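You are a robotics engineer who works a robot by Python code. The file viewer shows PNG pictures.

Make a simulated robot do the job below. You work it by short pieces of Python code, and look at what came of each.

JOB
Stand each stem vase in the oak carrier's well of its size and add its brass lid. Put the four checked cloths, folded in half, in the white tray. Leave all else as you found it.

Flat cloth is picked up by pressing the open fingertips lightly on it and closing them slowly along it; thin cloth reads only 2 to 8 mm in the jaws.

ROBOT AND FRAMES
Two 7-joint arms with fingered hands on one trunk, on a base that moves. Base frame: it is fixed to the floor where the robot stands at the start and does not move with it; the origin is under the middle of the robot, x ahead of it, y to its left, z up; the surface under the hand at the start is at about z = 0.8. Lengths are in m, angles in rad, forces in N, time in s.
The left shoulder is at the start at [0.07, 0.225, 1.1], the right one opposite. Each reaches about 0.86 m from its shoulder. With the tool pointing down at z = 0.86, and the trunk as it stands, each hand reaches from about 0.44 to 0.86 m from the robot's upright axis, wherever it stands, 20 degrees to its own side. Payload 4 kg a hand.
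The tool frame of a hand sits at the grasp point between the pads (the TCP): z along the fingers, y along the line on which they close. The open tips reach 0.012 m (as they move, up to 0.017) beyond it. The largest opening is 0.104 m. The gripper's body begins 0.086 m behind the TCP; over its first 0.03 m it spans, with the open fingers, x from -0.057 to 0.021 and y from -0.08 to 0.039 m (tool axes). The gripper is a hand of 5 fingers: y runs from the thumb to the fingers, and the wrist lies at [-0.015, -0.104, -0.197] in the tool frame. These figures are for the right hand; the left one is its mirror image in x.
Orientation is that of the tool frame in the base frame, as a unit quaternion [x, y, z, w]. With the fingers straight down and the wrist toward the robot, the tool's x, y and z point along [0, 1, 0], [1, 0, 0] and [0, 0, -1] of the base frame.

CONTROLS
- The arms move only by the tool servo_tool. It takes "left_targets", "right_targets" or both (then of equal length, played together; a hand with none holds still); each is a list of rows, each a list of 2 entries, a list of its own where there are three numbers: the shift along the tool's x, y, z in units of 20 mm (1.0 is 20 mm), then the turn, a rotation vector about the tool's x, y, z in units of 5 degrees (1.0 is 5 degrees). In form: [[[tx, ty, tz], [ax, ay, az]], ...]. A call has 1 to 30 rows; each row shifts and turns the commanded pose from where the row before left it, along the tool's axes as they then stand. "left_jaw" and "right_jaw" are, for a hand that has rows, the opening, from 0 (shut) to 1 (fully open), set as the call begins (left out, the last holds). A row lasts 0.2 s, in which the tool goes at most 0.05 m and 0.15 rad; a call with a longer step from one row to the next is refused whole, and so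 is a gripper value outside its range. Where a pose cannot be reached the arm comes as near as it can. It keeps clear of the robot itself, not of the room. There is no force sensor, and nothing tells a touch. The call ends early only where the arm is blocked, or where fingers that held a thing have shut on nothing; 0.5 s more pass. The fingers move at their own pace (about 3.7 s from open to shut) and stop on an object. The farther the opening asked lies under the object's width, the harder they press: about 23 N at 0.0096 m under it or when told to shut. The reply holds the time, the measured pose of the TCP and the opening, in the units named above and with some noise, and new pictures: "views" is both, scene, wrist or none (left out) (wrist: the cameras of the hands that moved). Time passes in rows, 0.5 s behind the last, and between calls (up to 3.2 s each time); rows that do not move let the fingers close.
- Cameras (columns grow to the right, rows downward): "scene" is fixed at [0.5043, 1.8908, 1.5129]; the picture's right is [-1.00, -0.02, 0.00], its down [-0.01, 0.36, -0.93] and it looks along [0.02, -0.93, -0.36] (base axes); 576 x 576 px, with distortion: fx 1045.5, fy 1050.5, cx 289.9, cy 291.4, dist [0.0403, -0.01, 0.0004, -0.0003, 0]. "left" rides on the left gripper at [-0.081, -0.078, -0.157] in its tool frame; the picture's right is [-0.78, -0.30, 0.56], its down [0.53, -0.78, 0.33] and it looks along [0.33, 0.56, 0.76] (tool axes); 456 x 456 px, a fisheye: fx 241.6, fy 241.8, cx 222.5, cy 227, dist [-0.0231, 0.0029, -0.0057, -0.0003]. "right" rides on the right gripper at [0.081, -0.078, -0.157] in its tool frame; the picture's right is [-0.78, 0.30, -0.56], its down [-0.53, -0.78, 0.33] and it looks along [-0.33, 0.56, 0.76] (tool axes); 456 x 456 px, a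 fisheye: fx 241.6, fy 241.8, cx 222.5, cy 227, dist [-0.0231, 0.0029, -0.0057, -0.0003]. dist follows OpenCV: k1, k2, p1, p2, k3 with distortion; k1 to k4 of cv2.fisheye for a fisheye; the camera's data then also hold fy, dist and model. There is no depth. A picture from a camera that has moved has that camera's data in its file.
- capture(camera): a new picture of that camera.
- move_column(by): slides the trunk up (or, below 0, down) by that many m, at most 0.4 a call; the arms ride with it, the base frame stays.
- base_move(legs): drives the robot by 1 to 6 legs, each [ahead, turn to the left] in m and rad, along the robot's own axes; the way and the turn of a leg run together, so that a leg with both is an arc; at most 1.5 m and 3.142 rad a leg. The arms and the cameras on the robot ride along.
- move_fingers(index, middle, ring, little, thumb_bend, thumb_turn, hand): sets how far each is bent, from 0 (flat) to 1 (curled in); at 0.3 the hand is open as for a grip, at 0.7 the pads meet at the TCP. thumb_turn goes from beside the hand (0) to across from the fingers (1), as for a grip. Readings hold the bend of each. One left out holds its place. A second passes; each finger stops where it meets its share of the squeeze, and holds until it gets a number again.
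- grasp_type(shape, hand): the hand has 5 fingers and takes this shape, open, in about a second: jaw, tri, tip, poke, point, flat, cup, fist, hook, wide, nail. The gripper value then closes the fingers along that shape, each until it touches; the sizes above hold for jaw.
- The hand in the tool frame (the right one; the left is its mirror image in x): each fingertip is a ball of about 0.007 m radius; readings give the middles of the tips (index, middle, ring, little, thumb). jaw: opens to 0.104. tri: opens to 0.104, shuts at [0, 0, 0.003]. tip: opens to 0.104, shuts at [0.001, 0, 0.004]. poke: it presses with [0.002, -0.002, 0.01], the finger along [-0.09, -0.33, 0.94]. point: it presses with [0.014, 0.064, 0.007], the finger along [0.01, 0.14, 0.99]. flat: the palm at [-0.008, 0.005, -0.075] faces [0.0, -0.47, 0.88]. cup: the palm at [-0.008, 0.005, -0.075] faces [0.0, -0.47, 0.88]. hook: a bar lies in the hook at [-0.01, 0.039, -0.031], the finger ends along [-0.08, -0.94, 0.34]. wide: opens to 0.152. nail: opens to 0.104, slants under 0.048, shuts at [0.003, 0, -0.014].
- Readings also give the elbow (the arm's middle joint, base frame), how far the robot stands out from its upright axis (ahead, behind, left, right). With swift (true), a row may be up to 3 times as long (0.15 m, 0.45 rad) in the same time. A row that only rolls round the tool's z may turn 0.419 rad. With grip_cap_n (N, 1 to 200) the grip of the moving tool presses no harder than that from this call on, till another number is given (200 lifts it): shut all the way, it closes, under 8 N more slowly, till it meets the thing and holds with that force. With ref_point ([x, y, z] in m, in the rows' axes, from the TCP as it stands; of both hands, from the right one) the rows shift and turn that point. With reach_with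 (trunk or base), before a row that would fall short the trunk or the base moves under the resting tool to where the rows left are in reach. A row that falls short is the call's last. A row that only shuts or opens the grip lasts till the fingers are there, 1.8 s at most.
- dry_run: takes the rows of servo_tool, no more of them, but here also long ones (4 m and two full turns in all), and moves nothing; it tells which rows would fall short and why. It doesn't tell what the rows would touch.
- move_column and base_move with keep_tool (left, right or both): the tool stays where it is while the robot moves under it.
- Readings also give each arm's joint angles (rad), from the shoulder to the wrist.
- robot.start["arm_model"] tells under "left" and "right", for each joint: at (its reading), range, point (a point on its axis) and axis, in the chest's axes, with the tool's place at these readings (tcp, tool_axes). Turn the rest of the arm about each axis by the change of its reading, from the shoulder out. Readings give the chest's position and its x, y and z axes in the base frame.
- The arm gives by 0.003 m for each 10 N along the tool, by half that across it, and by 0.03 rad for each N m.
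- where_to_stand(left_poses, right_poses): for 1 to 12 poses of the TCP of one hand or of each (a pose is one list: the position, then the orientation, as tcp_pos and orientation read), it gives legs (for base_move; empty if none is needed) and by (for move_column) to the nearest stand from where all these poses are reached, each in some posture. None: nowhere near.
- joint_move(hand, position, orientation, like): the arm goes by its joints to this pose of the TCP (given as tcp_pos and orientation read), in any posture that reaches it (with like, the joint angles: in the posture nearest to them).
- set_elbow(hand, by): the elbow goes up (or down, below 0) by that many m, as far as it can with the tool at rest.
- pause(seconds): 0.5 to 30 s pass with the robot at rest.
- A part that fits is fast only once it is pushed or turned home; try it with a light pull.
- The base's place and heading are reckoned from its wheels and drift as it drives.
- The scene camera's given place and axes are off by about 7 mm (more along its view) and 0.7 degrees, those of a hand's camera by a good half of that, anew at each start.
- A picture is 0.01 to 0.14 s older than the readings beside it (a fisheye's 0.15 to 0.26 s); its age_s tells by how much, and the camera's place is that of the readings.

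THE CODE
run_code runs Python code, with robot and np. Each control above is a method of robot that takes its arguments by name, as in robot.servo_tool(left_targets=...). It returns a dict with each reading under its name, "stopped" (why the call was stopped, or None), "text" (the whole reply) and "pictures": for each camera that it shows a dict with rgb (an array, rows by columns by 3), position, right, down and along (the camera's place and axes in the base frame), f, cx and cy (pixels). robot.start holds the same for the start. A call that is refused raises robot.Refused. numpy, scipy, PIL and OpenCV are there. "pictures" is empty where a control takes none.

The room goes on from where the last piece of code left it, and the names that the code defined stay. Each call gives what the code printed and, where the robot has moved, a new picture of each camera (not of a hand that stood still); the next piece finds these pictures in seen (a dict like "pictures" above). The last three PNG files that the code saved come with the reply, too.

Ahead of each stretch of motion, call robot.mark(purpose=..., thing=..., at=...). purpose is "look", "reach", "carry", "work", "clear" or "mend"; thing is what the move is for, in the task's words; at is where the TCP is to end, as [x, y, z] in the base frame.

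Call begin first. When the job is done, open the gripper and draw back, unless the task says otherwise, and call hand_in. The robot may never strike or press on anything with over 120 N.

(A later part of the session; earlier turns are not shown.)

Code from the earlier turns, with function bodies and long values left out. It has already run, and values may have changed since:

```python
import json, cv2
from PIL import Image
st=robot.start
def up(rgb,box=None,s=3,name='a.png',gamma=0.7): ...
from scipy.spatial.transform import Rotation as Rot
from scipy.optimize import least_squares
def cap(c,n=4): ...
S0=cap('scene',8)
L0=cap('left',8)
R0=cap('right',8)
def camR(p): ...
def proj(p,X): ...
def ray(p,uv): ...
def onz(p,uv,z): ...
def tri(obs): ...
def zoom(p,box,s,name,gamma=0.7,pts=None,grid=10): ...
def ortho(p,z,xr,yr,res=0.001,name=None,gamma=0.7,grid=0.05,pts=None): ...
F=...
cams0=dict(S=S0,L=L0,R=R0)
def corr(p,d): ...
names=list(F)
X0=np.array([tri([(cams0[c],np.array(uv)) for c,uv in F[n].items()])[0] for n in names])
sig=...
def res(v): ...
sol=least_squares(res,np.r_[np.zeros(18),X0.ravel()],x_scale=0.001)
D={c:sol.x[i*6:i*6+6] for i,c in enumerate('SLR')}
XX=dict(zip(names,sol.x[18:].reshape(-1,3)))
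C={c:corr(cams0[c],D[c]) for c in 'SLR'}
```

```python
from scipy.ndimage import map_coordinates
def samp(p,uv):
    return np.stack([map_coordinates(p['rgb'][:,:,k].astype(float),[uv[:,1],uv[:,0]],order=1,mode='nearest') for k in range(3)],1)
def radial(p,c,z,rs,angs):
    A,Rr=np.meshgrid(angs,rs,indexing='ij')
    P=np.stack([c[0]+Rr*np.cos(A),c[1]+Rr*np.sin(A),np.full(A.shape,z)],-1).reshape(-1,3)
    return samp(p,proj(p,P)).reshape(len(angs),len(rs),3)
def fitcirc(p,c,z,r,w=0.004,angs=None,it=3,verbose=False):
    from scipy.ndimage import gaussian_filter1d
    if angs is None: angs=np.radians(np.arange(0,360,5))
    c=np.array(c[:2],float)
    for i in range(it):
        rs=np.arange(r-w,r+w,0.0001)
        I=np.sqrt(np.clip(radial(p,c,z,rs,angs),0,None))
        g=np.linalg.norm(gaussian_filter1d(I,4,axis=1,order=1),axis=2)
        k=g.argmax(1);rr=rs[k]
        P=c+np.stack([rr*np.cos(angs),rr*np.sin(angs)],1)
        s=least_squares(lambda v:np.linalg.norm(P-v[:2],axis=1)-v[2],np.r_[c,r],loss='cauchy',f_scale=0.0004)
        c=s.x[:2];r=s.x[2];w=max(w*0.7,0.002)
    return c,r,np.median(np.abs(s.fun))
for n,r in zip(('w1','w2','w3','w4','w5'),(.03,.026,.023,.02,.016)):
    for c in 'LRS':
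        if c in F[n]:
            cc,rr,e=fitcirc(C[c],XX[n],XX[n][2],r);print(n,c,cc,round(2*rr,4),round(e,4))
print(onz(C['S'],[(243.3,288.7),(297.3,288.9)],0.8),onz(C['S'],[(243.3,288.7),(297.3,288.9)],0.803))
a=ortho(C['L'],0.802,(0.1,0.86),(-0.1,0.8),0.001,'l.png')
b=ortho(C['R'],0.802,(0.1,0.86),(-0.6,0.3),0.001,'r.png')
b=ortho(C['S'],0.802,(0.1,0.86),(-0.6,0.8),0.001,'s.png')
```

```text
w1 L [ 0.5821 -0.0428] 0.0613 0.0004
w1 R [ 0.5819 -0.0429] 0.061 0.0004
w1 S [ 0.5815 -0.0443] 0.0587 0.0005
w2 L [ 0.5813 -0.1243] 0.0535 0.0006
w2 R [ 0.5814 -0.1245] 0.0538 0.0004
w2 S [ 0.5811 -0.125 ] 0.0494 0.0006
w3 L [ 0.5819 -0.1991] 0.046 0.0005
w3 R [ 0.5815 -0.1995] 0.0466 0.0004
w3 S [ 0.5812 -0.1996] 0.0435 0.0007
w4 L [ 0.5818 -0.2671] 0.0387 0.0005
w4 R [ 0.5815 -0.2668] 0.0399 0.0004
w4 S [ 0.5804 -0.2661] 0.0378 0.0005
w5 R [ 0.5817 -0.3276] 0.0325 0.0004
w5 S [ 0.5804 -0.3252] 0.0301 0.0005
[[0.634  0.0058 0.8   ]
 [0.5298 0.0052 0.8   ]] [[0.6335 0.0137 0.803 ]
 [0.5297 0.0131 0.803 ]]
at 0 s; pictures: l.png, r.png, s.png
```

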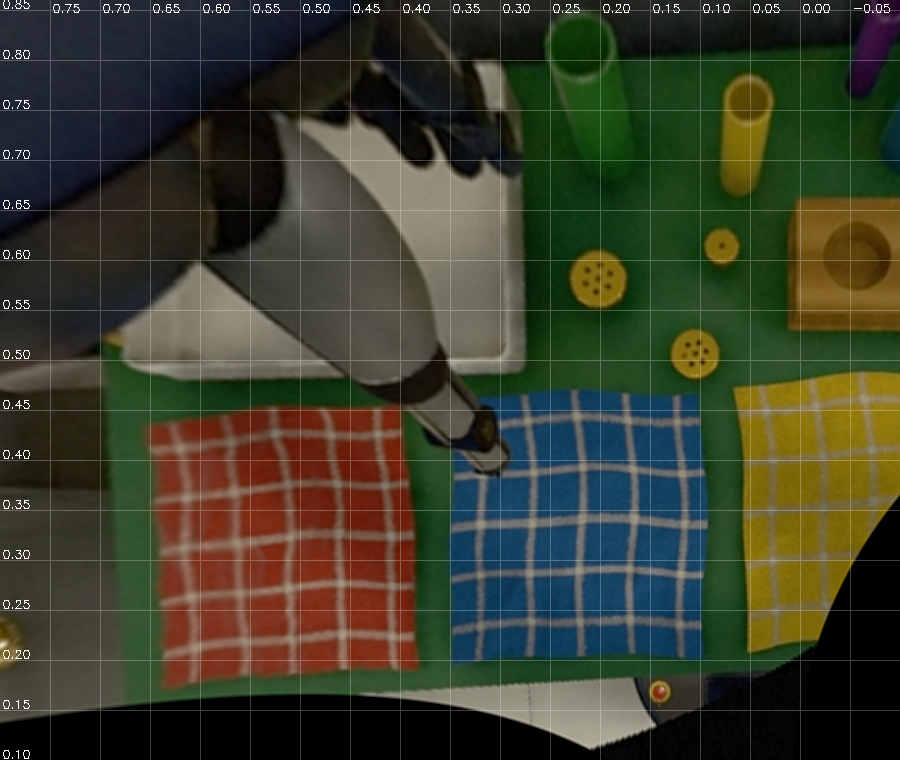

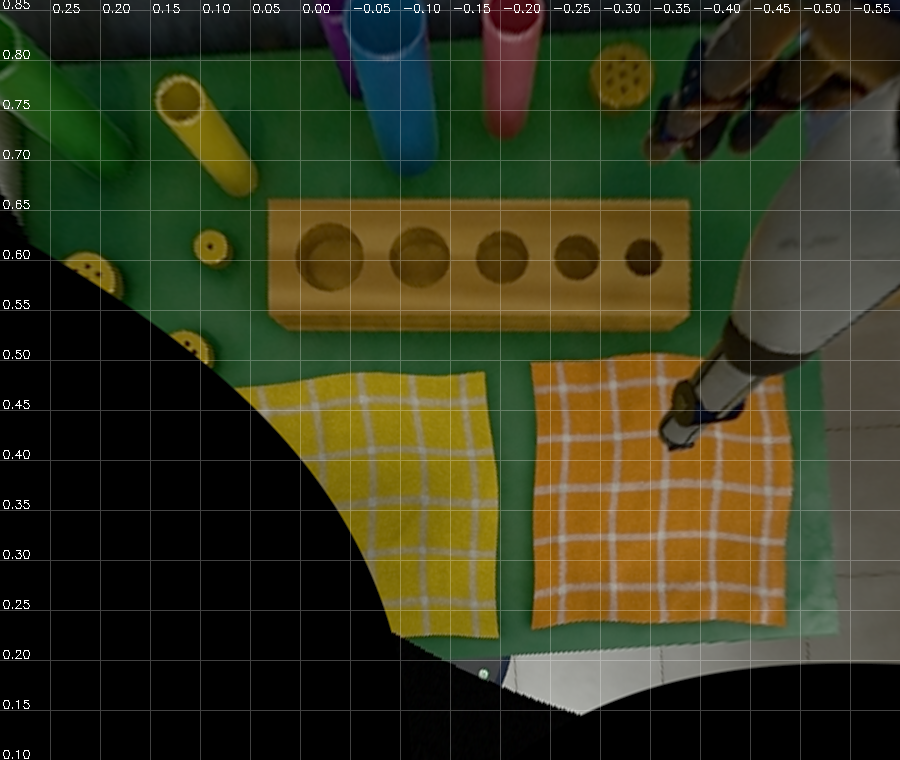

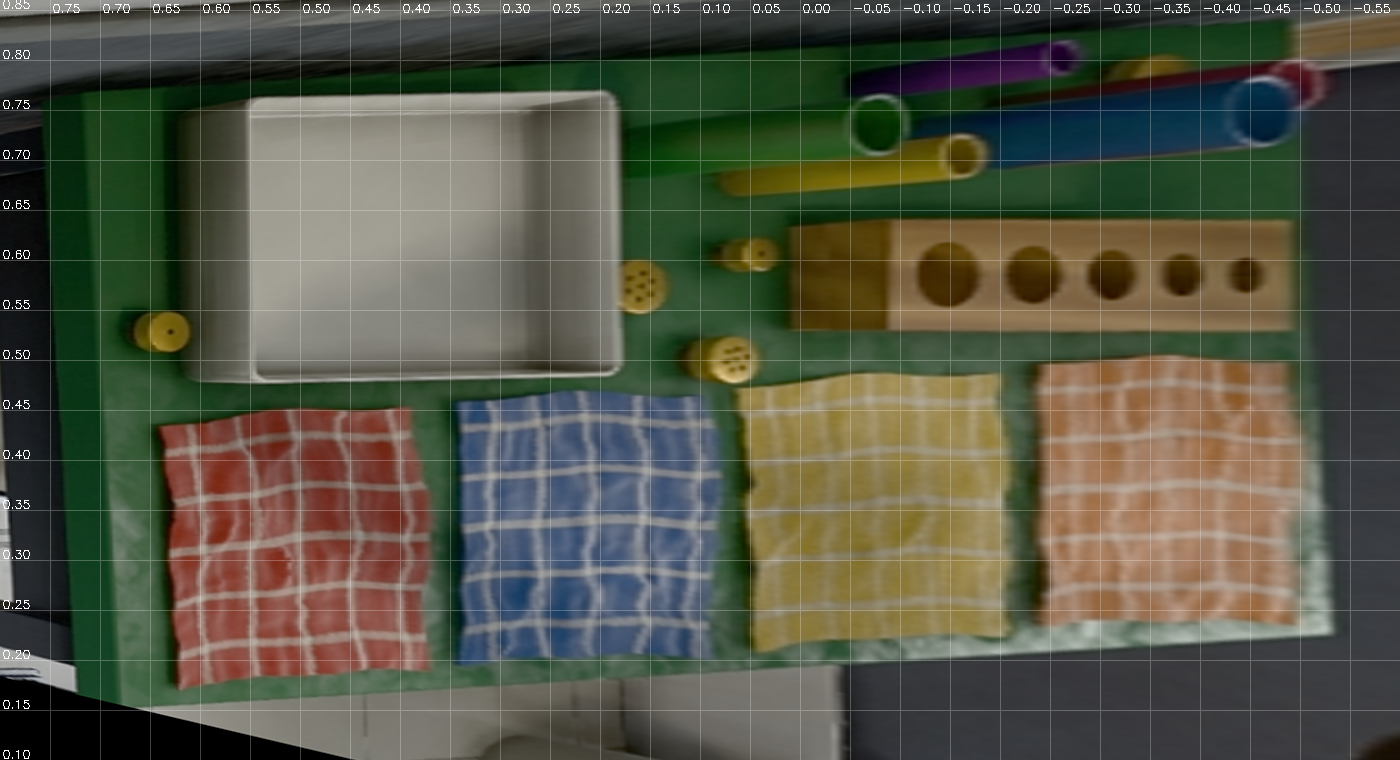

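```python
zoom(S0,(265,432,325,477),20,'s.png',gamma=0.55,grid=5)
ims=[]
for n in ('blue','green','pink','yellow','purple','lD','lC','lB','lA'):
    row=[]
    for c in 'LRS':
        x=XX[n]
        row.append(ortho(C[c],x[2],(x[0]-0.04,x[0]+0.04),(x[1]-0.04,x[1]+0.04),0.0005,None,grid=0)[:160,:160])
    ims.append(np.vstack(row))
Image.fromarray(np.hstack(ims)).save('a.png')
for n,r in zip(('blue','green','pink','yellow','purple','lD','lC','lB','lA'),(.029,.026,.022,.018,.015,.03,.027,.024,.017)):
    for c in 'LRS':
        if c in F[n]:
            x=XX[n];rs=np.arange(r-0.008,r+0.006,0.0001)
            cc,rr,e=fitcirc(C[c],XX[n],XX[n][2],r,w=0.003);print(n,c,cc,round(2*rr,4),round(e,4))
zoom(S0,(120,310,350,480),6,'t.png',gamma=0.8,grid=10)
```

```text
blue L [ 0.7142 -0.1122] 0.0566 0.0004
blue R [ 0.713  -0.1091] 0.0519 0.0004
blue S [ 0.7122 -0.1049] 0.058 0.0004
green L [0.7044 0.1913] 0.0565 0.0006
green R [0.7065 0.1941] 0.0507 0.0004
green S [0.7067 0.1873] 0.0513 0.0004
pink L [ 0.7451 -0.2072] 0.0429 0.0005
pink R [ 0.7462 -0.2036] 0.0433 0.0005
pink S [ 0.7415 -0.2076] 0.0425 0.0007
yellow L [0.6862 0.0619] 0.0375 0.0006
yellow R [0.6856 0.0633] 0.0369 0.0006
yellow S [0.6849 0.0566] 0.0357 0.0004
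purple L [ 0.7703 -0.0584] 0.0284 0.0005
purple R [ 0.7778 -0.0592] 0.029 0.0005
purple S [ 0.7747 -0.0628] 0.0307 0.0005
lD L [ 0.7694 -0.316 ] 0.0637 0.0006
lD R [ 0.7683 -0.3154] 0.0621 0.0006
lC L [0.5723 0.1982] 0.0551 0.0004
lC S [0.5722 0.1991] 0.0533 0.0005
lB L [0.5007 0.1052] 0.0469 0.0003
lB S [0.5005 0.1068] 0.0469 0.0006
lA L [0.6044 0.0793] 0.0339 0.0003
lA R [0.6037 0.0786] 0.0332 0.0003
lA S [0.6033 0.0819] 0.0342 0.0007
at 0 s; pictures: s.png, a.png, t.png
```

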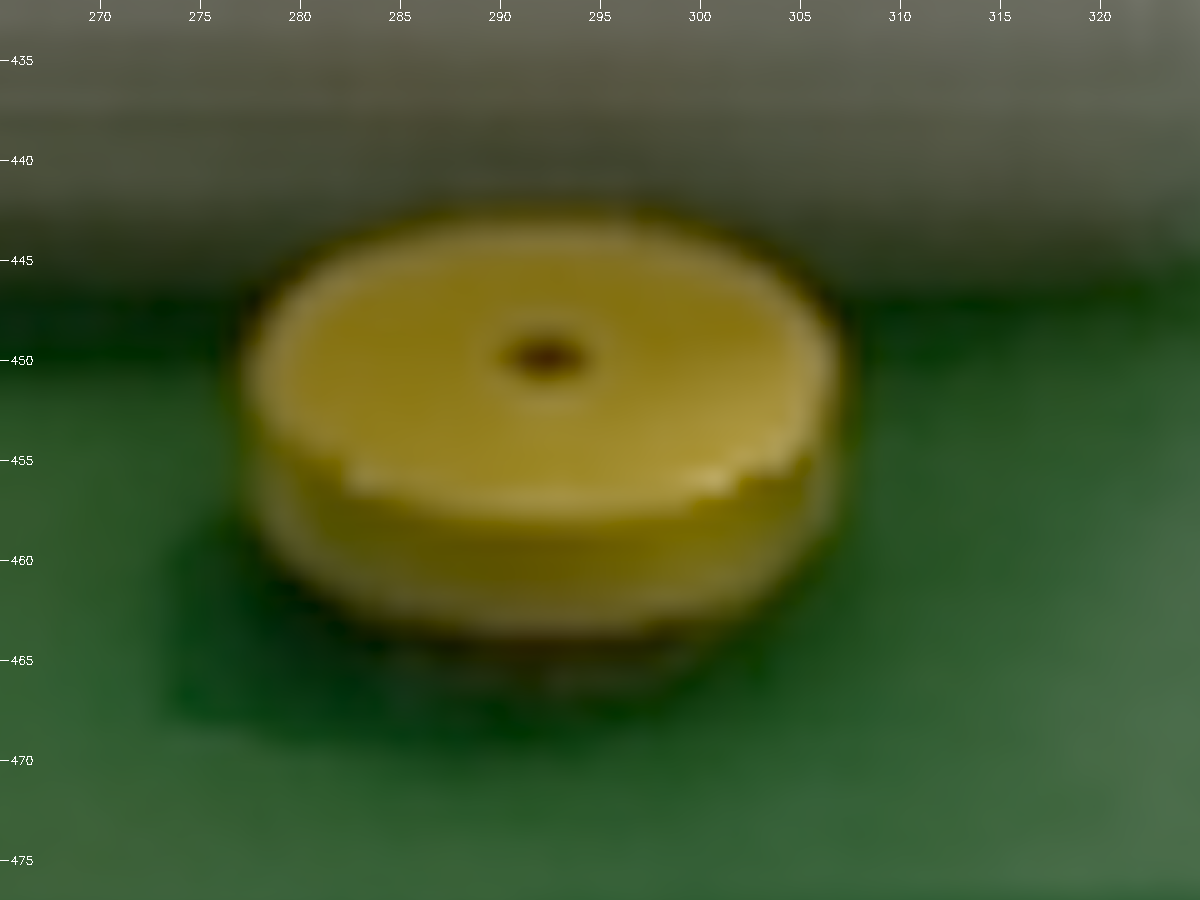

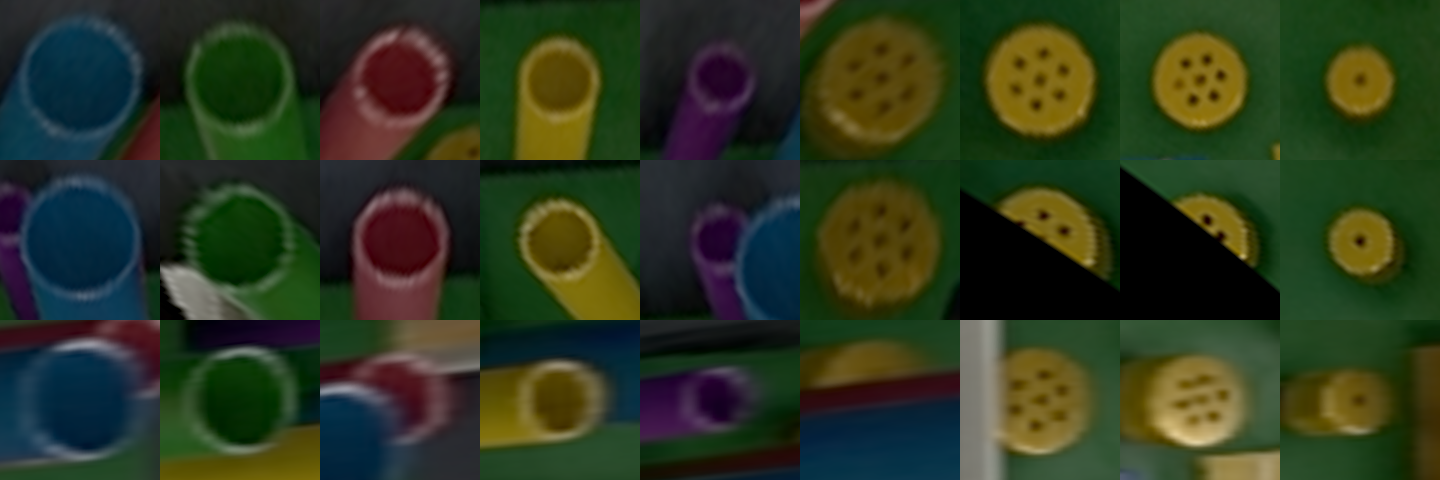

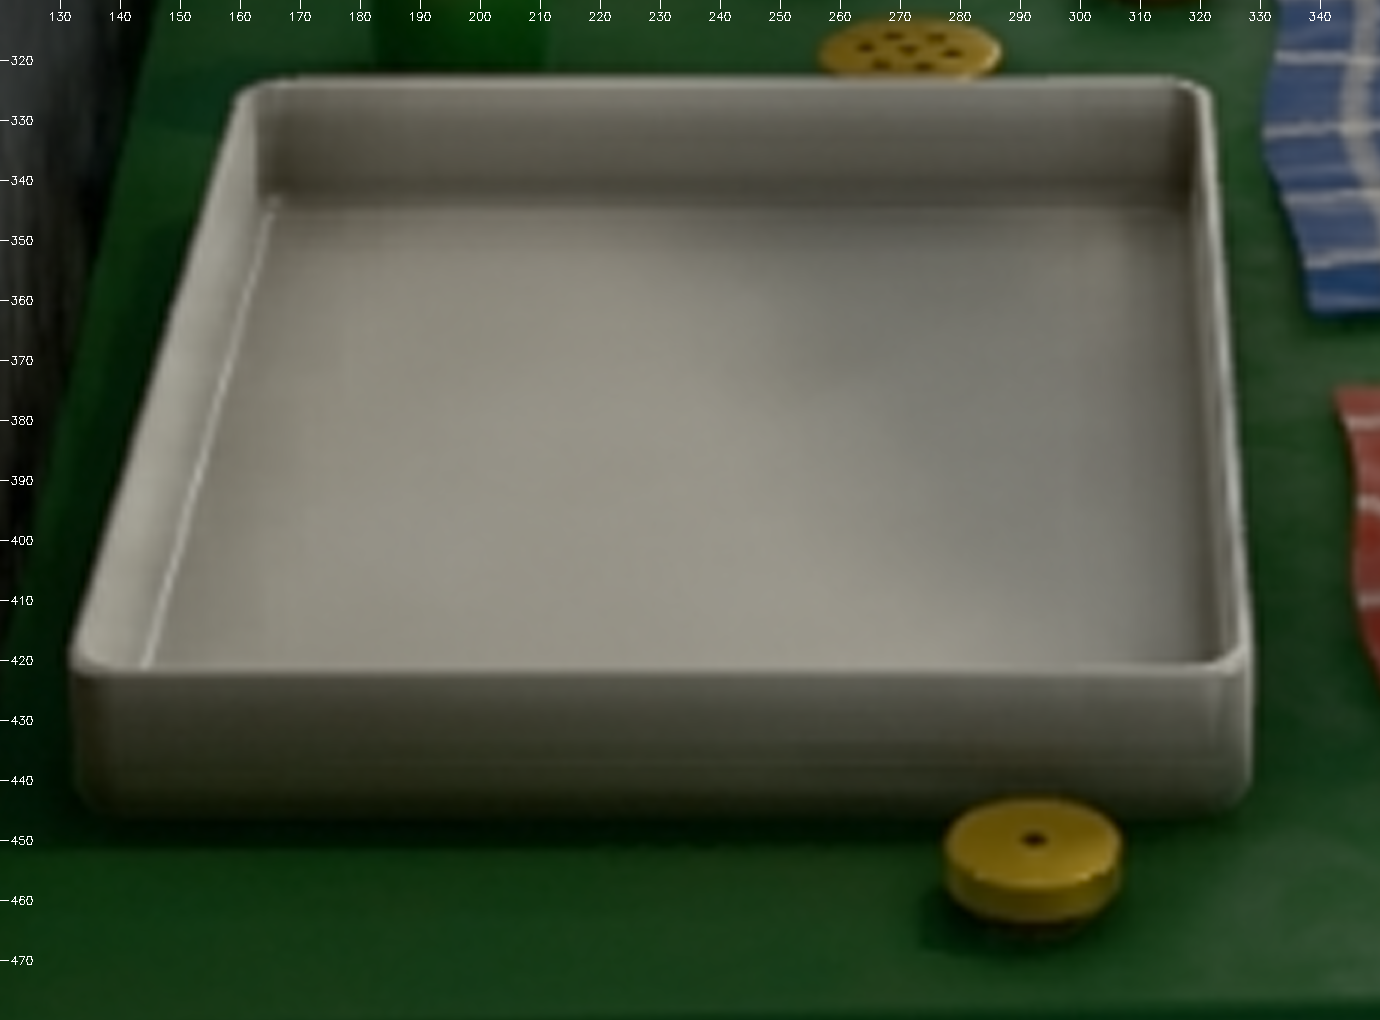

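```python
import time
print('lE',onz(C['S'],[(292.3,449.9),(277.2,451),(307.3,451)],0.8178))
# tray
for z in (0.835,0.84,0.842): print(z,onz(C['S'],[(159,323),(322,323),(131.5,422),(328.5,422)],z).ravel())
print(onz(C['S'],[(135,446.3),(326,446.3)],0.802))
# wall rail lines: planes from L and R
def plane(p,uvs):
    v=ray(p,uvs);n=np.linalg.svd(v)[2][-1];return n,n@p['position']
nL,dL=plane(C['L'],[(190,137.5),(250,93),(326,40)])
nR,dR=plane(C['R'],[(110,30),(200,84),(270,137)])
nS,dS=plane(C['S'],[(27,576),(100,345),(166,148)])
for y in(-0.3,0,0.3):
    for (a,da),(b,db) in(((nL,dL),(nS,dS)),((nR,dR),(nS,dS))):
        print(y,np.linalg.solve(np.array([a[[0,2]],b[[0,2]]]),[da-a[1]*y,db-b[1]*y]))
zoom(S0,(0,100,300,576),2.5,'s.png',gamma=0.6,grid=20)
zoom(S0,(270,0,576,260),4,'t.png',gamma=0.5,grid=20)
print([m for m in dir(robot) if not m.startswith('_')])
```

```text
lE [[0.528  0.6578 0.8178]
 [0.5481 0.6611 0.8178]
 [0.5079 0.6604 0.8178]]
0.835 [0.7601 0.2634 0.835  0.4848 0.2588 0.835  0.7496 0.6151 0.835  0.4791 0.6108 0.835 ]
0.84 [0.7582 0.2754 0.84   0.485  0.2708 0.84   0.7478 0.6245 0.84   0.4793 0.6202 0.84  ]
0.842 [0.7575 0.2801 0.842  0.485  0.2756 0.842  0.7471 0.6283 0.842  0.4794 0.624  0.842 ]
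[[0.7452 0.6233 0.802 ]
 [0.4823 0.6191 0.802 ]]
-0.3 [0.8475 0.9165]
-0.3 [0.8436 0.9271]
0 [0.8284 0.9219]
0 [0.8245 0.9328]
0.3 [0.8094 0.9274]
0.3 [0.8054 0.9385]
['Refused', 'start']
at 0 s; pictures: s.png, t.png
```

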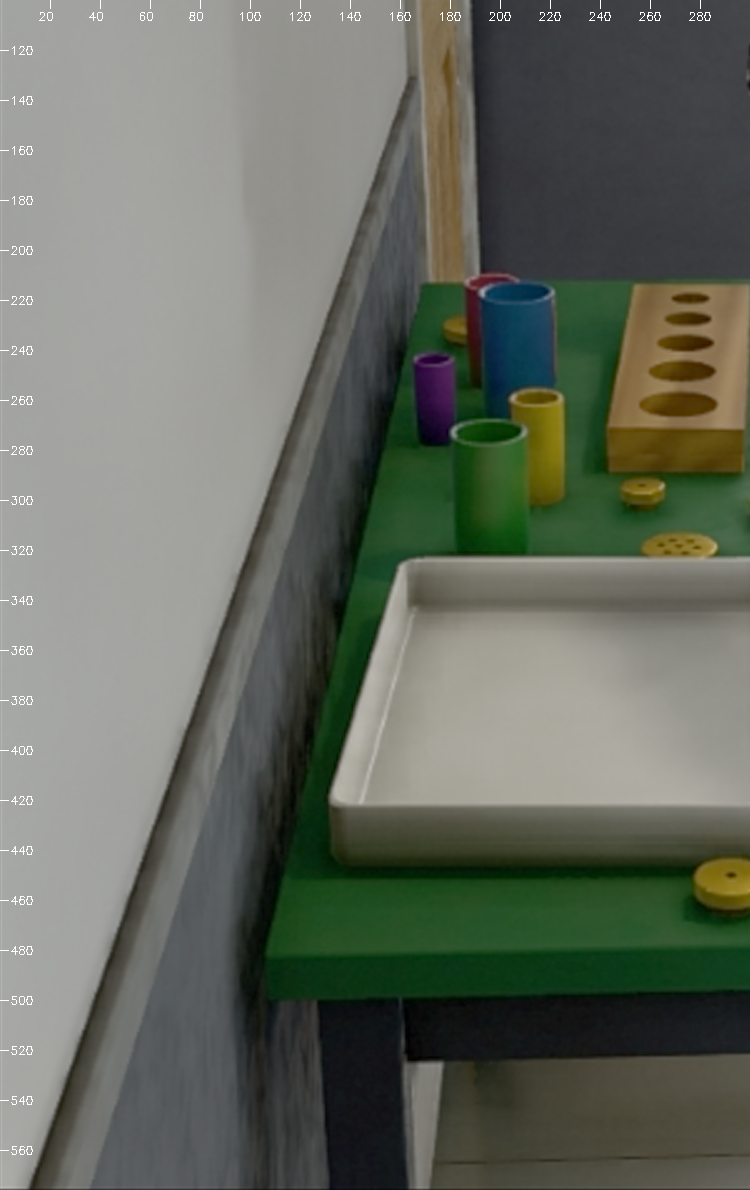

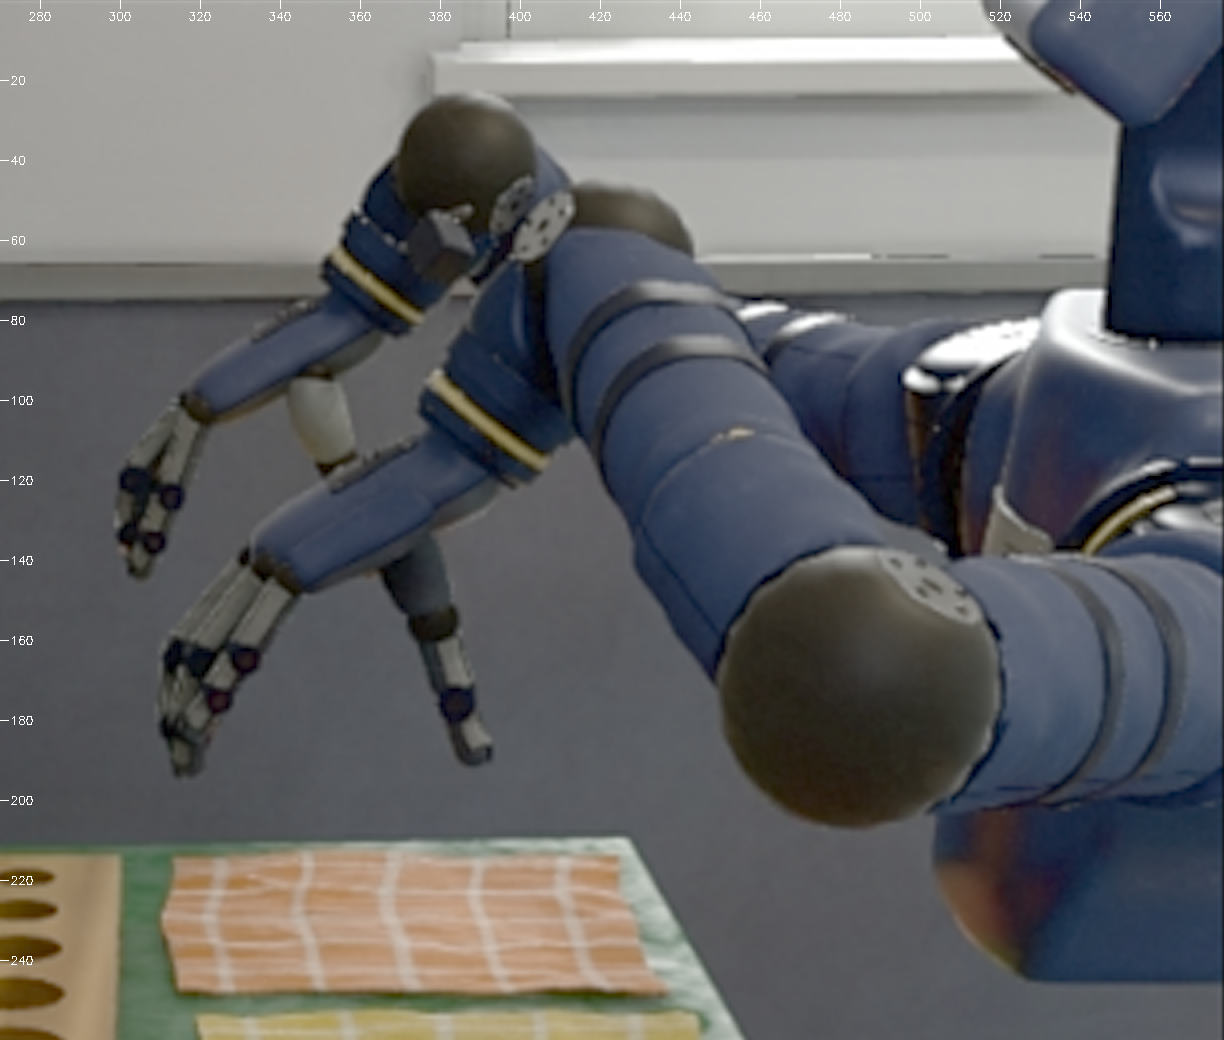

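```python
R0m=np.array([[0,1,0],[1,0,0],[0,0,-1.]]).T
def Ry(yaw,pitch=0,roll=0):
    # yaw about base z (deg); pitch: fingers tip forward; roll about the hand's forward axis
    return Rot.from_euler('z',yaw,degrees=True).as_matrix()@Rot.from_euler('y',-pitch,degrees=True).as_matrix()@Rot.from_euler('x',roll,degrees=True).as_matrix()@R0m
last=dict(st)
def meas(h,r=None):
    r=r or last
    return np.array(r[h+'_tcp_pos']),Rot.from_quat(r[h+'_orientation']).as_matrix()
cmd={h:(np.array(st[h+'_tcp_pos']),R0m.copy()) for h in('left','right')}
def rows_from(p0,Rr,poses):
    rows=[]
    for p,R in poses:
        t=Rr.T@(p-p0)/0.02;a=np.degrees(Rot.from_matrix(Rr.T@R).as_rotvec())/5
        rows.append([[float(x) for x in t],[float(x) for x in a]]);p0,Rr=p,R
    return rows
def dry(h,poses):
    r=robot.dry_run(**{h+'_targets':rows_from(*cmd[h],[(np.array(p,float),R) for p,R in poses])});return r['text']
AM=st['arm_model']
def fk(h,q):
    m=AM[h];T=np.eye(4);pts=[]
    for i in range(7):
        pts.append((T@np.r_[m['point'][i],1])[:3])
        a=np.array(m['axis'][i]);a=a/np.linalg.norm(a);R=Rot.from_rotvec(a*(q[i]-m['at'][i])).as_matrix();p=np.array(m['point'][i])
        J=np.eye(4);J[:3,:3]=R;J[:3,3]=p-R@p;T=T@J
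    return (T@np.r_[m['tcp'],1])[:3],T[:3,:3]@np.array(m['tool_axes']).T,np.array(pts)
def ik(h,p,R,q0=None,base=(0,0,0),cz=1.0997):
    Rb=Rot.from_euler('z',base[2]).as_matrix();p=Rb.T@(np.array(p)-[base[0],base[1],cz]);R=Rb.T@R
    q0=np.array(AM[h]['at'] if q0 is None else q0);lo,hi=np.array(AM[h]['range']).T
    def f(q):
        a,B,_=fk(h,q);return np.r_[(a-p)*100,Rot.from_matrix(B.T@R).as_rotvec()*20,(q-q0)*0.02]
    s=least_squares(f,np.clip(q0,lo+.031,hi-.031),bounds=(lo+.03,hi-.03))
    return s.x,np.linalg.norm(s.fun[:6])
print(dry('right',[((0.7125,-0.109,0.95),Ry(0)),((0.7125,-0.109,0.89),Ry(0)),((0.7125,-0.109,0.96),Ry(0)),((0.581,-0.043,0.96),Ry(0)),((0.581,-0.043,0.9),Ry(0))]))
for yaw in(-90,-60,-30,0,30,60,90):
    print(yaw,'purple R',dry('right',[((0.774,-0.058,0.95),Ry(yaw)),((0.774,-0.058,0.86),Ry(yaw))])[:150])
    print(yaw,'purple L',dry('left',[((0.774,-0.058,0.95),Ry(yaw)),((0.774,-0.058,0.86),Ry(yaw))])[:150])
    print(yaw,'lD R',dry('right',[((0.769,-0.316,0.95),Ry(yaw)),((0.769,-0.316,0.82),Ry(yaw))])[:150])
ps=[robot.capture(camera='right')['pictures']['right'] for i in range(4)]
for p in ps: print(p['position'],p['right'],p['along'])
```

```text
every row is in reach
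right fingertips at the last pose, as now bent (base frame): [[0.639, -0.037, 0.897], [0.64, -0.054, 0.896], [0.64, -0.071, 0.9], [0.638, -0.086, 0.919], [0.522, -0.043, 0.898]]
-90 purple R right hand would fall short: row 1, 2 (row 1: the arm is stretched; short by 0.075 m and 0.297 rad; no clear posture reaches the last pose from here; 
-90 purple L left hand would fall short: row 1, 2 (row 1: the arm is stretched; short by 0.081 m and 0.297 rad; no clear posture reaches the last pose from here; i
-90 lD R right hand would fall short: row 1, 2 (row 1: the arm is stretched; short by 0.032 m and 0.14 rad; no clear posture reaches the last pose from here; i
-60 purple R right hand would fall short: row 1, 2 (row 1: the arm is stretched; short by 0.039 m and 0.105 rad; no clear posture reaches the last pose from here; 
-60 purple L left hand would fall short: row 1, 2 (row 1: the arm is stretched; short by 0.046 m and 0.105 rad; no clear posture reaches the last pose from here; i
-60 lD R every row is in reach
right fingertips at the last pose, as now bent (base frame): [[0.803, -0.363, 0.817], [0.789, -0.373, 0.816], [0.774, -0.381, 0.
-30 purple R every row is in reach
right fingertips at the last pose, as now bent (base frame): [[0.827, -0.082, 0.857], [0.82, -0.097, 0.856], [0.811, -0.112, 0.8
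-30 purple L left hand would fall short: row 1, 2 (row 1: the arm is stretched; short by 0.02 m and 0.017 rad; no clear posture reaches the last pose from here; it
-30 lD R every row is in reach
right fingertips at the last pose, as now bent (base frame): [[0.822, -0.34, 0.817], [0.814, -0.355, 0.816], [0.806, -0.37, 0.82
0 purple R every row is in reach
right fingertips at the last pose, as now bent (base frame): [[0.832, -0.052, 0.857], [0.833, -0.069, 0.856], [0.833, -0.086, 0.
0 purple L left hand would fall short: row 1, 2 (row 1: the arm is stretched; short by 0.018 m and 0.0 rad; no clear posture reaches the last pose from here; it 
0 lD R every row is in reach
right fingertips at the last pose, as now bent (base frame): [[0.827, -0.31, 0.817], [0.828, -0.327, 0.816], [0.828, -0.344, 0.8
30 purple R every row is in reach
right fingertips at the last pose, as now bent (base frame): [[0.821, -0.024, 0.857], [0.831, -0.038, 0.856], [0.839, -0.053, 0.
30 purple L left hand would fall short: row 1, 2 (row 1: the arm is stretched; short by 0.047 m and 0.052 rad; no clear posture reaches the last pose from here; i
30 lD R every row is in reach
right fingertips at the last pose, as now bent (base frame): [[0.816, -0.282, 0.817], [0.825, -0.296, 0.816], [0.834, -0.311, 0.
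60 purple R right hand would fall short: row 1, 2 (row 1: the arm is stretched; short by 0.027 m and 0.07 rad; no clear posture reaches the last pose from here; i
60 purple L left hand would fall short: row 1, 2 (row 1: the arm is stretched; short by 0.082 m and 0.209 rad; no clear posture reaches the last pose from here; i
60 lD R right hand would fall short: row 1, 2 (row 1: the arm is stretched; short by 0.037 m and 0.105 rad; no clear posture reaches the last pose from here; 
90 purple R right hand would fall short: row 1, 2 (row 1: the arm is stretched; short by 0.064 m and 0.262 rad; no clear posture reaches the last pose from here; 
90 purple L left hand would fall short: row 1, 2 (row 1: the arm is stretched; short by 0.116 m and 0.419 rad; no clear posture reaches the last pose from here; i
90 lD R right hand would fall short: row 1, 2 (row 1: the arm is stretched; short by 0.071 m and 0.332 rad; no clear posture reaches the last pose from here; 
[ 0.3765 -0.1753  1.1885] [ 0.2949 -0.777   0.5561] [ 0.5563 -0.3336 -0.7611]
[ 0.3765 -0.1753  1.1885] [ 0.2949 -0.777   0.5561] [ 0.5563 -0.3336 -0.7611]
[ 0.3765 -0.1753  1.1885] [ 0.2949 -0.777   0.5561] [ 0.5563 -0.3336 -0.7611]
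[ 0.3765 -0.1753  1.1885] [ 0.2949 -0.777   0.5561] [ 0.5563 -0.3336 -0.7611]
at 0 s; pictures: scene
```

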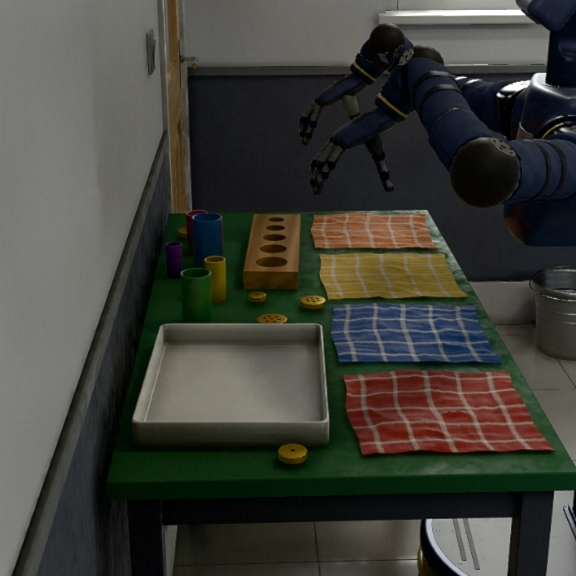

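```python
def show(r,hs=('left','right')):
    print('t',r.get('clock'),'stopped',r['stopped'],'chest',r.get('chest position'))
    for h in hs:
        p,R=meas(h,r)
        print(h,'tcp',p,'err mm',np.round((p-cmd[h][0])*1000,1),'rot err deg',np.round(np.degrees(Rot.from_matrix(R@cmd[h][1].T).as_rotvec()),2),'gap',r[h+'_finger_gap'],'bend',r[h+'_bend'])
        print('   tips',r[h+'_fingertips'],'elbow',r[h+'_elbow'])
robot.mark(purpose='reach',thing='blue stem vase',at=[0.7125,-0.109,0.892])
last=robot.grasp_type(shape='tri',hand='right')
print(last['text']);show(last)
```

```text
clock: 0.9
left_tcp_pos: [0.4319, 0.1827, 1.0506]
left_orientation: [0.707, 0.707, 0.0, 0.0]
left_finger_gap: 0.1037
left_shape: jaw
left_bend: [0.3, 0.3, 0.3, 0.3, 0.3, 0.97]
left_fingertips: [[-0.0054, 0.0577, 0.0035], [0.012, 0.0587, 0.004], [0.0286, 0.0603, -0.0005], [0.0431, 0.0568, -0.0192], [-0.0002, -0.0586, 0.0019]]
left_joint angles: [1.801, 0.97, -1.243, 2.3, 1.386, -1.71, 1.279]
left_elbow: [0.265, 0.487, 1.152]
right_tcp_pos: [0.4545, -0.2563, 1.0308]
right_orientation: [0.708, 0.707, 0.0, 0.0]
right_finger_gap: 0.1021
right_shape: tri
right_bend: [0.31, 0.3, 0.92, 0.92, 0.3, 0.97]
right_fingertips: [[0.0091, 0.0578, 0.0028], [-0.0088, 0.0587, 0.0036], [-0.025, -0.0081, -0.0499], [-0.0354, -0.009, -0.0553], [0.0, -0.0592, 0.0021]]
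right_joint angles: [1.396, 1.131, -0.874, 2.253, 1.278, -1.714, 0.986]
right_elbow: [0.224, -0.517, 1.086]
trunk travel left (down, up): [-0.595, 0.345]
robot x, y, heading: [-0.0027, -0.003, -0.002]
stands out: [0.53, 0.27, 0.56, 0.59]
chest position: [0.0002, 0.0, 1.0997]
chest axes: [[1.0, 0.0, -0.0001], [0.0, 1.0, 0.0], [0.0001, 0.0, 1.0]]
t 0.9 stopped None chest [0.0002, 0.0, 1.0997]
left tcp [0.4319 0.1827 1.0506] err mm [0.  0.  0.1] rot err deg [0. 0. 0.] gap 0.1037 bend [0.3, 0.3, 0.3, 0.3, 0.3, 0.97]
   tips [[-0.0054, 0.0577, 0.0035], [0.012, 0.0587, 0.004], [0.0286, 0.0603, -0.0005], [0.0431, 0.0568, -0.0192], [-0.0002, -0.0586, 0.0019]] elbow [0.265, 0.487, 1.152]
right tcp [ 0.4545 -0.2563  1.0308] err mm [-0.1  0.   0. ] rot err deg [ 0.    0.   -0.08] gap 0.1021 bend [0.31, 0.3, 0.92, 0.92, 0.3, 0.97]
   tips [[0.0091, 0.0578, 0.0028], [-0.0088, 0.0587, 0.0036], [-0.025, -0.0081, -0.0499], [-0.0354, -0.009, -0.0553], [0.0, -0.0592, 0.0021]] elbow [0.224, -0.517, 1.086]
at 1 s; pictures: scene
```

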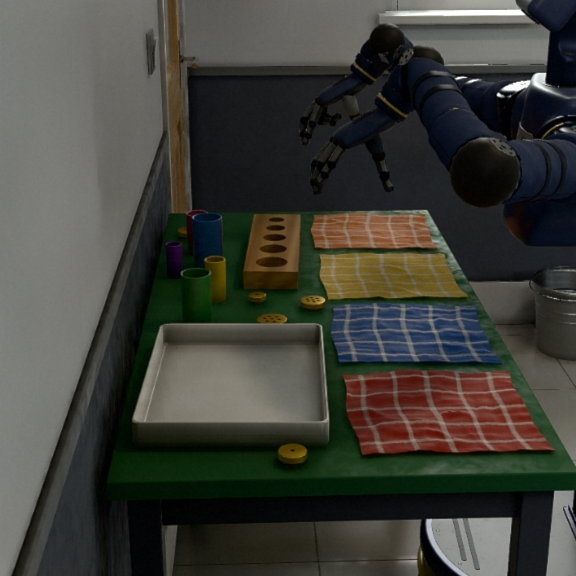

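```python
from scipy.spatial.transform import Slerp
def path(h,wps,v=0.17,w=0.5,blend=0.03,n=None,start=None):
    """waypoints (pos,R or None) -> list of poses, corners rounded, eased"""
    p0,Rr=start or cmd[h];P=[np.array(p0,float)];Rs=[Rr]
    for q in wps:
        P.append(np.array(q[0],float));Rs.append(Rs[-1] if q[1] is None else q[1])
    P=np.array(P);rots=Rot.from_matrix(Rs)
    seg=[max(np.linalg.norm(P[i+1]-P[i]),(rots[i].inv()*rots[i+1]).magnitude()*v/w,1e-6) for i in range(len(P)-1)]
    s=np.r_[0,np.cumsum(seg)];Lt=s[-1];sl=Slerp(s,rots)
    def lin(u): return np.array([np.interp(u,s,P[:,k]) for k in range(3)])
    def pos(u):
        for i in range(1,len(s)-1):
            b=min(blend,seg[i-1]/2,seg[i]/2)
            if abs(u-s[i])<b:
                t=(u-s[i]+b)/(2*b);return (1-t)**2*lin(s[i]-b)+2*t*(1-t)*P[i]+t*t*lin(s[i]+b)
        return lin(u)
    if n is None: n=int(np.ceil(Lt/(v*0.2)))+(2 if Lt>0.02 else 1 if Lt>0.004 else 0)
    k=np.arange(n)+0.5;wt=np.minimum(1,np.minimum(k,n-k)/2.2);u=np.cumsum(wt)/wt.sum()*Lt;u[-1]=Lt
    return [(pos(x),sl(min(x,Lt)).as_matrix()) for x in u]
LOG=[]
def play(left=None,right=None,lj=None,rj=None,quiet=False,**kw):
    global last
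    a={};pp=dict(left=left,right=right);n=max(len(x) for x in pp.values() if x)
    for h,j in(('left',lj),('right',rj)):
        if pp[h]:
            pp[h]=list(pp[h])+[pp[h][-1]]*(n-len(pp[h]))
            a[h+'_targets']=rows_from(*cmd[h],pp[h])
            if j is not None: a[h+'_jaw']=float(j)
    last=robot.servo_tool(**a,**kw)
    for h in pp:
        if pp[h]: cmd[h]=pp[h][-1]
    LOG.append({k:v for k,v in last.items() if k!='pictures'})
    if not quiet or last['stopped']: show(last,[h for h in pp if pp[h]])
    if last['stopped']: print(last['text'])
    return last
def go(h,wps,jaw=None,v=0.17,w=0.5,blend=0.03,n=None,**kw):
    return play(**{h:path(h,wps,v,w,blend,n),h[0]+'j':jaw},**kw)
def hold(h,n=1,jaw=None,**kw):
    return play(**{h:[cmd[h]]*n,h[0]+'j':jaw},**kw)
PIC={}
def snap(name,c,n=4):
    p=cap(c,n);p['cam']=c;p['read']={k:v for k,v in last.items() if k!='pictures'};PIC[name]=p;return p
for k,p,c in(('S0',S0,'scene'),('L0',L0,'left'),('R0',R0,'right')):
    p['cam']=c;p['read']={k:v for k,v in st.items() if k!='pictures'};PIC[k]=p
go('right',[((0.7125,-0.109,0.975),Ry(0)),((0.7125,-0.109,0.935),None)],jaw=0.73,blend=0.04)
p=snap('R1','right');zoom(p,(0,0,456,456),3,'r.png',grid=20,pts=proj(corr(p,D['R']),np.array(list(XX.values()))))
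print(p['position'])
```

```text
t 4.1 stopped None chest [0.0002, 0.0001, 1.099]
right tcp [ 0.7128 -0.1086  0.9348] err mm [ 0.3  0.4 -0.2] rot err deg [0. 0. 0.] gap 0.0777 bend [0.41, 0.41, 0.95, 0.96, 0.4, 0.99]
   tips [[0.0088, 0.0447, 0.0043], [-0.0093, 0.0455, 0.0041], [-0.025, -0.0063, -0.055], [-0.0362, -0.0085, -0.0622], [0.0003, -0.0462, 0.0032]] elbow [0.383, -0.322, 1.054]
[ 0.6347 -0.0278  1.0924]
at 4 s; pictures: scene, right, r.png
```

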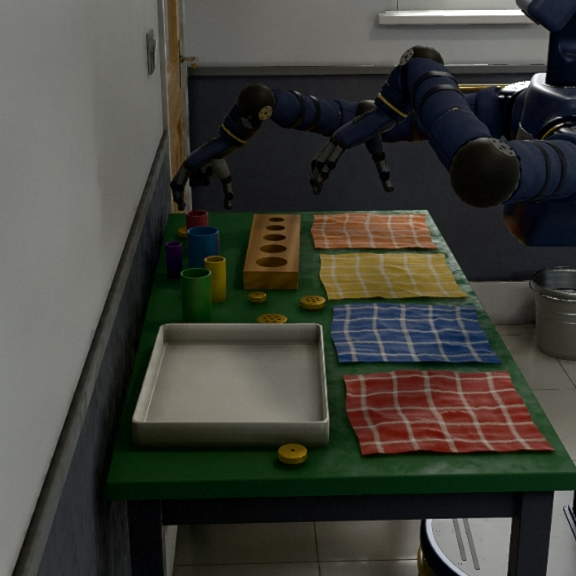

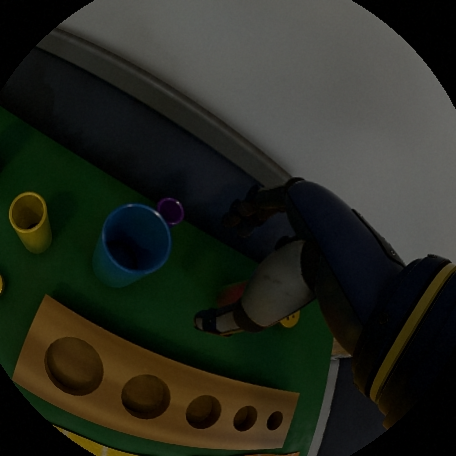

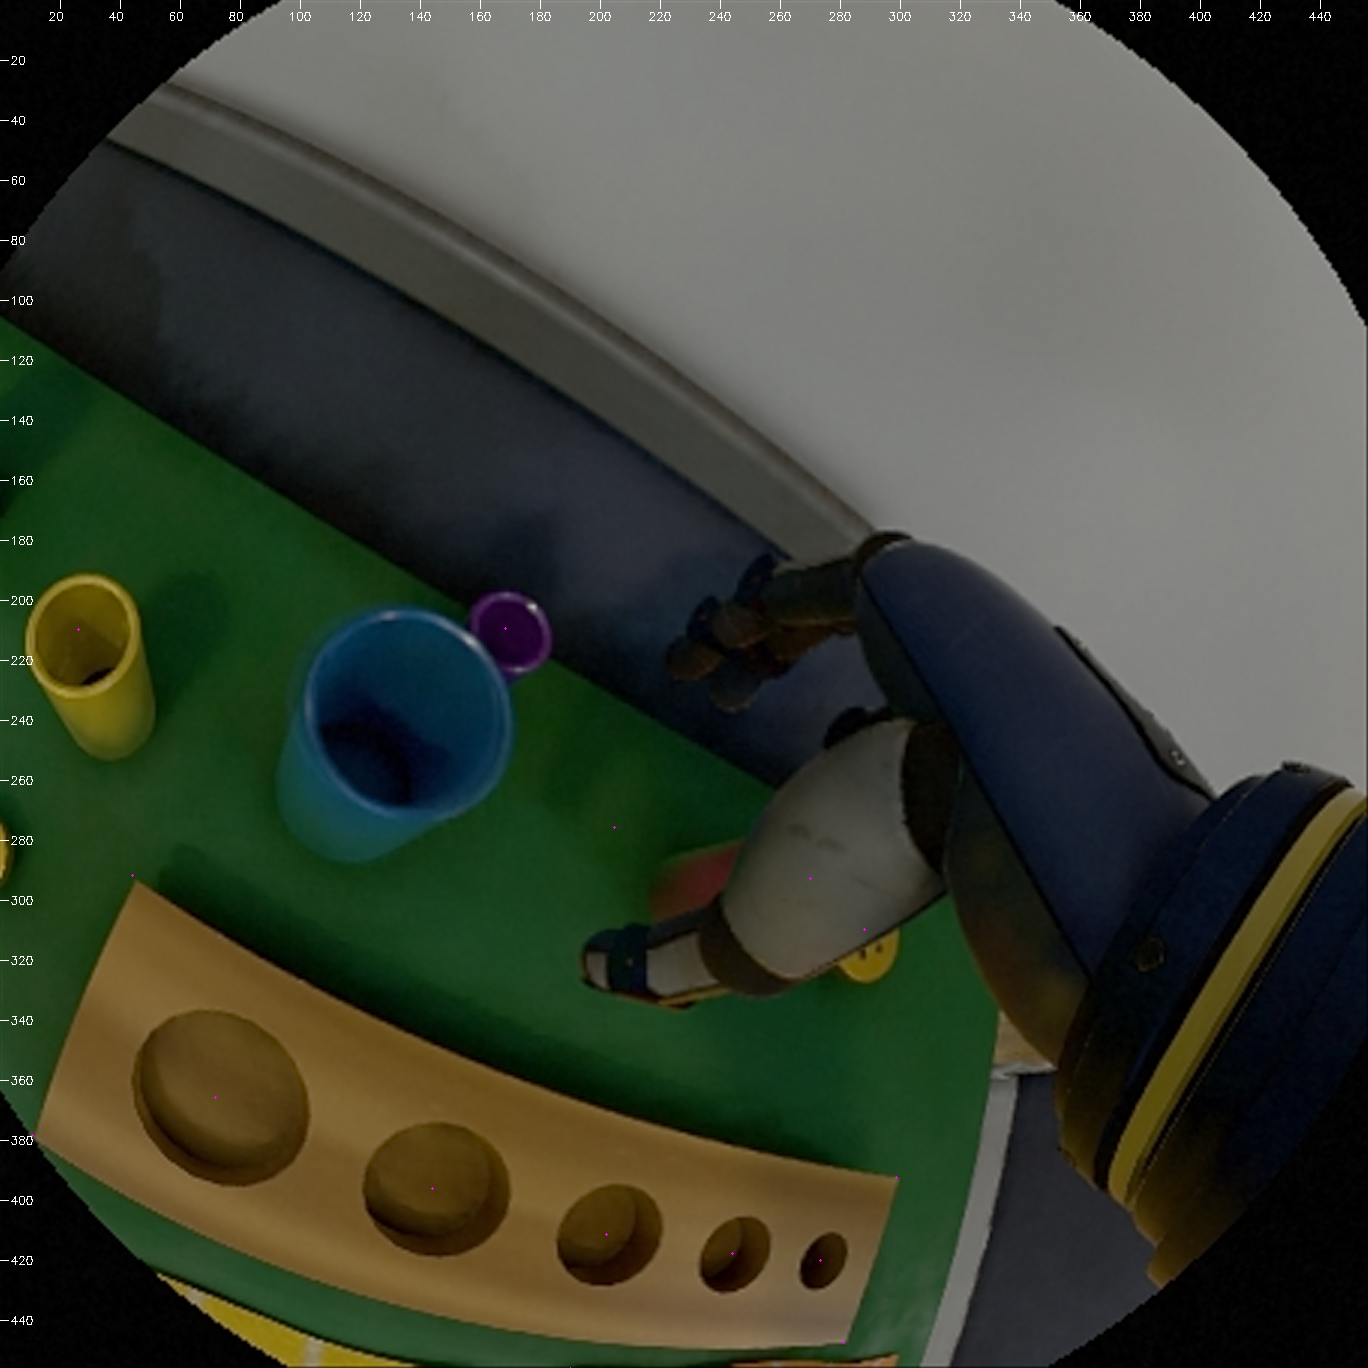

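```python
S1=snap('S1','scene',8);L1=snap('L1','left',8);R1=snap('R1','right',8)
zoom(S1,(150,150,350,345),6,'s.png')
zoom(L1,(190,20,456,290),5,'l.png')
d=np.abs(S1['rgb']/S1['rgb'][300:].mean()-S0['rgb']/S0['rgb'][300:].mean()).sum(2)
Image.fromarray(np.clip(d*150,0,255).astype(np.uint8)).resize((1152,1152)).save('d.png')
print(tri([(corr(R1,D['R']),np.array((136,237))),(C['S'],np.array((203.5,230.5)))]))
```

```text
(array([ 0.7126, -0.0409,  0.9019]), [array([-0.2,  0.3]), array([-0.1, -0.1])])
at 4 s; pictures: s.png, l.png, d.png
```

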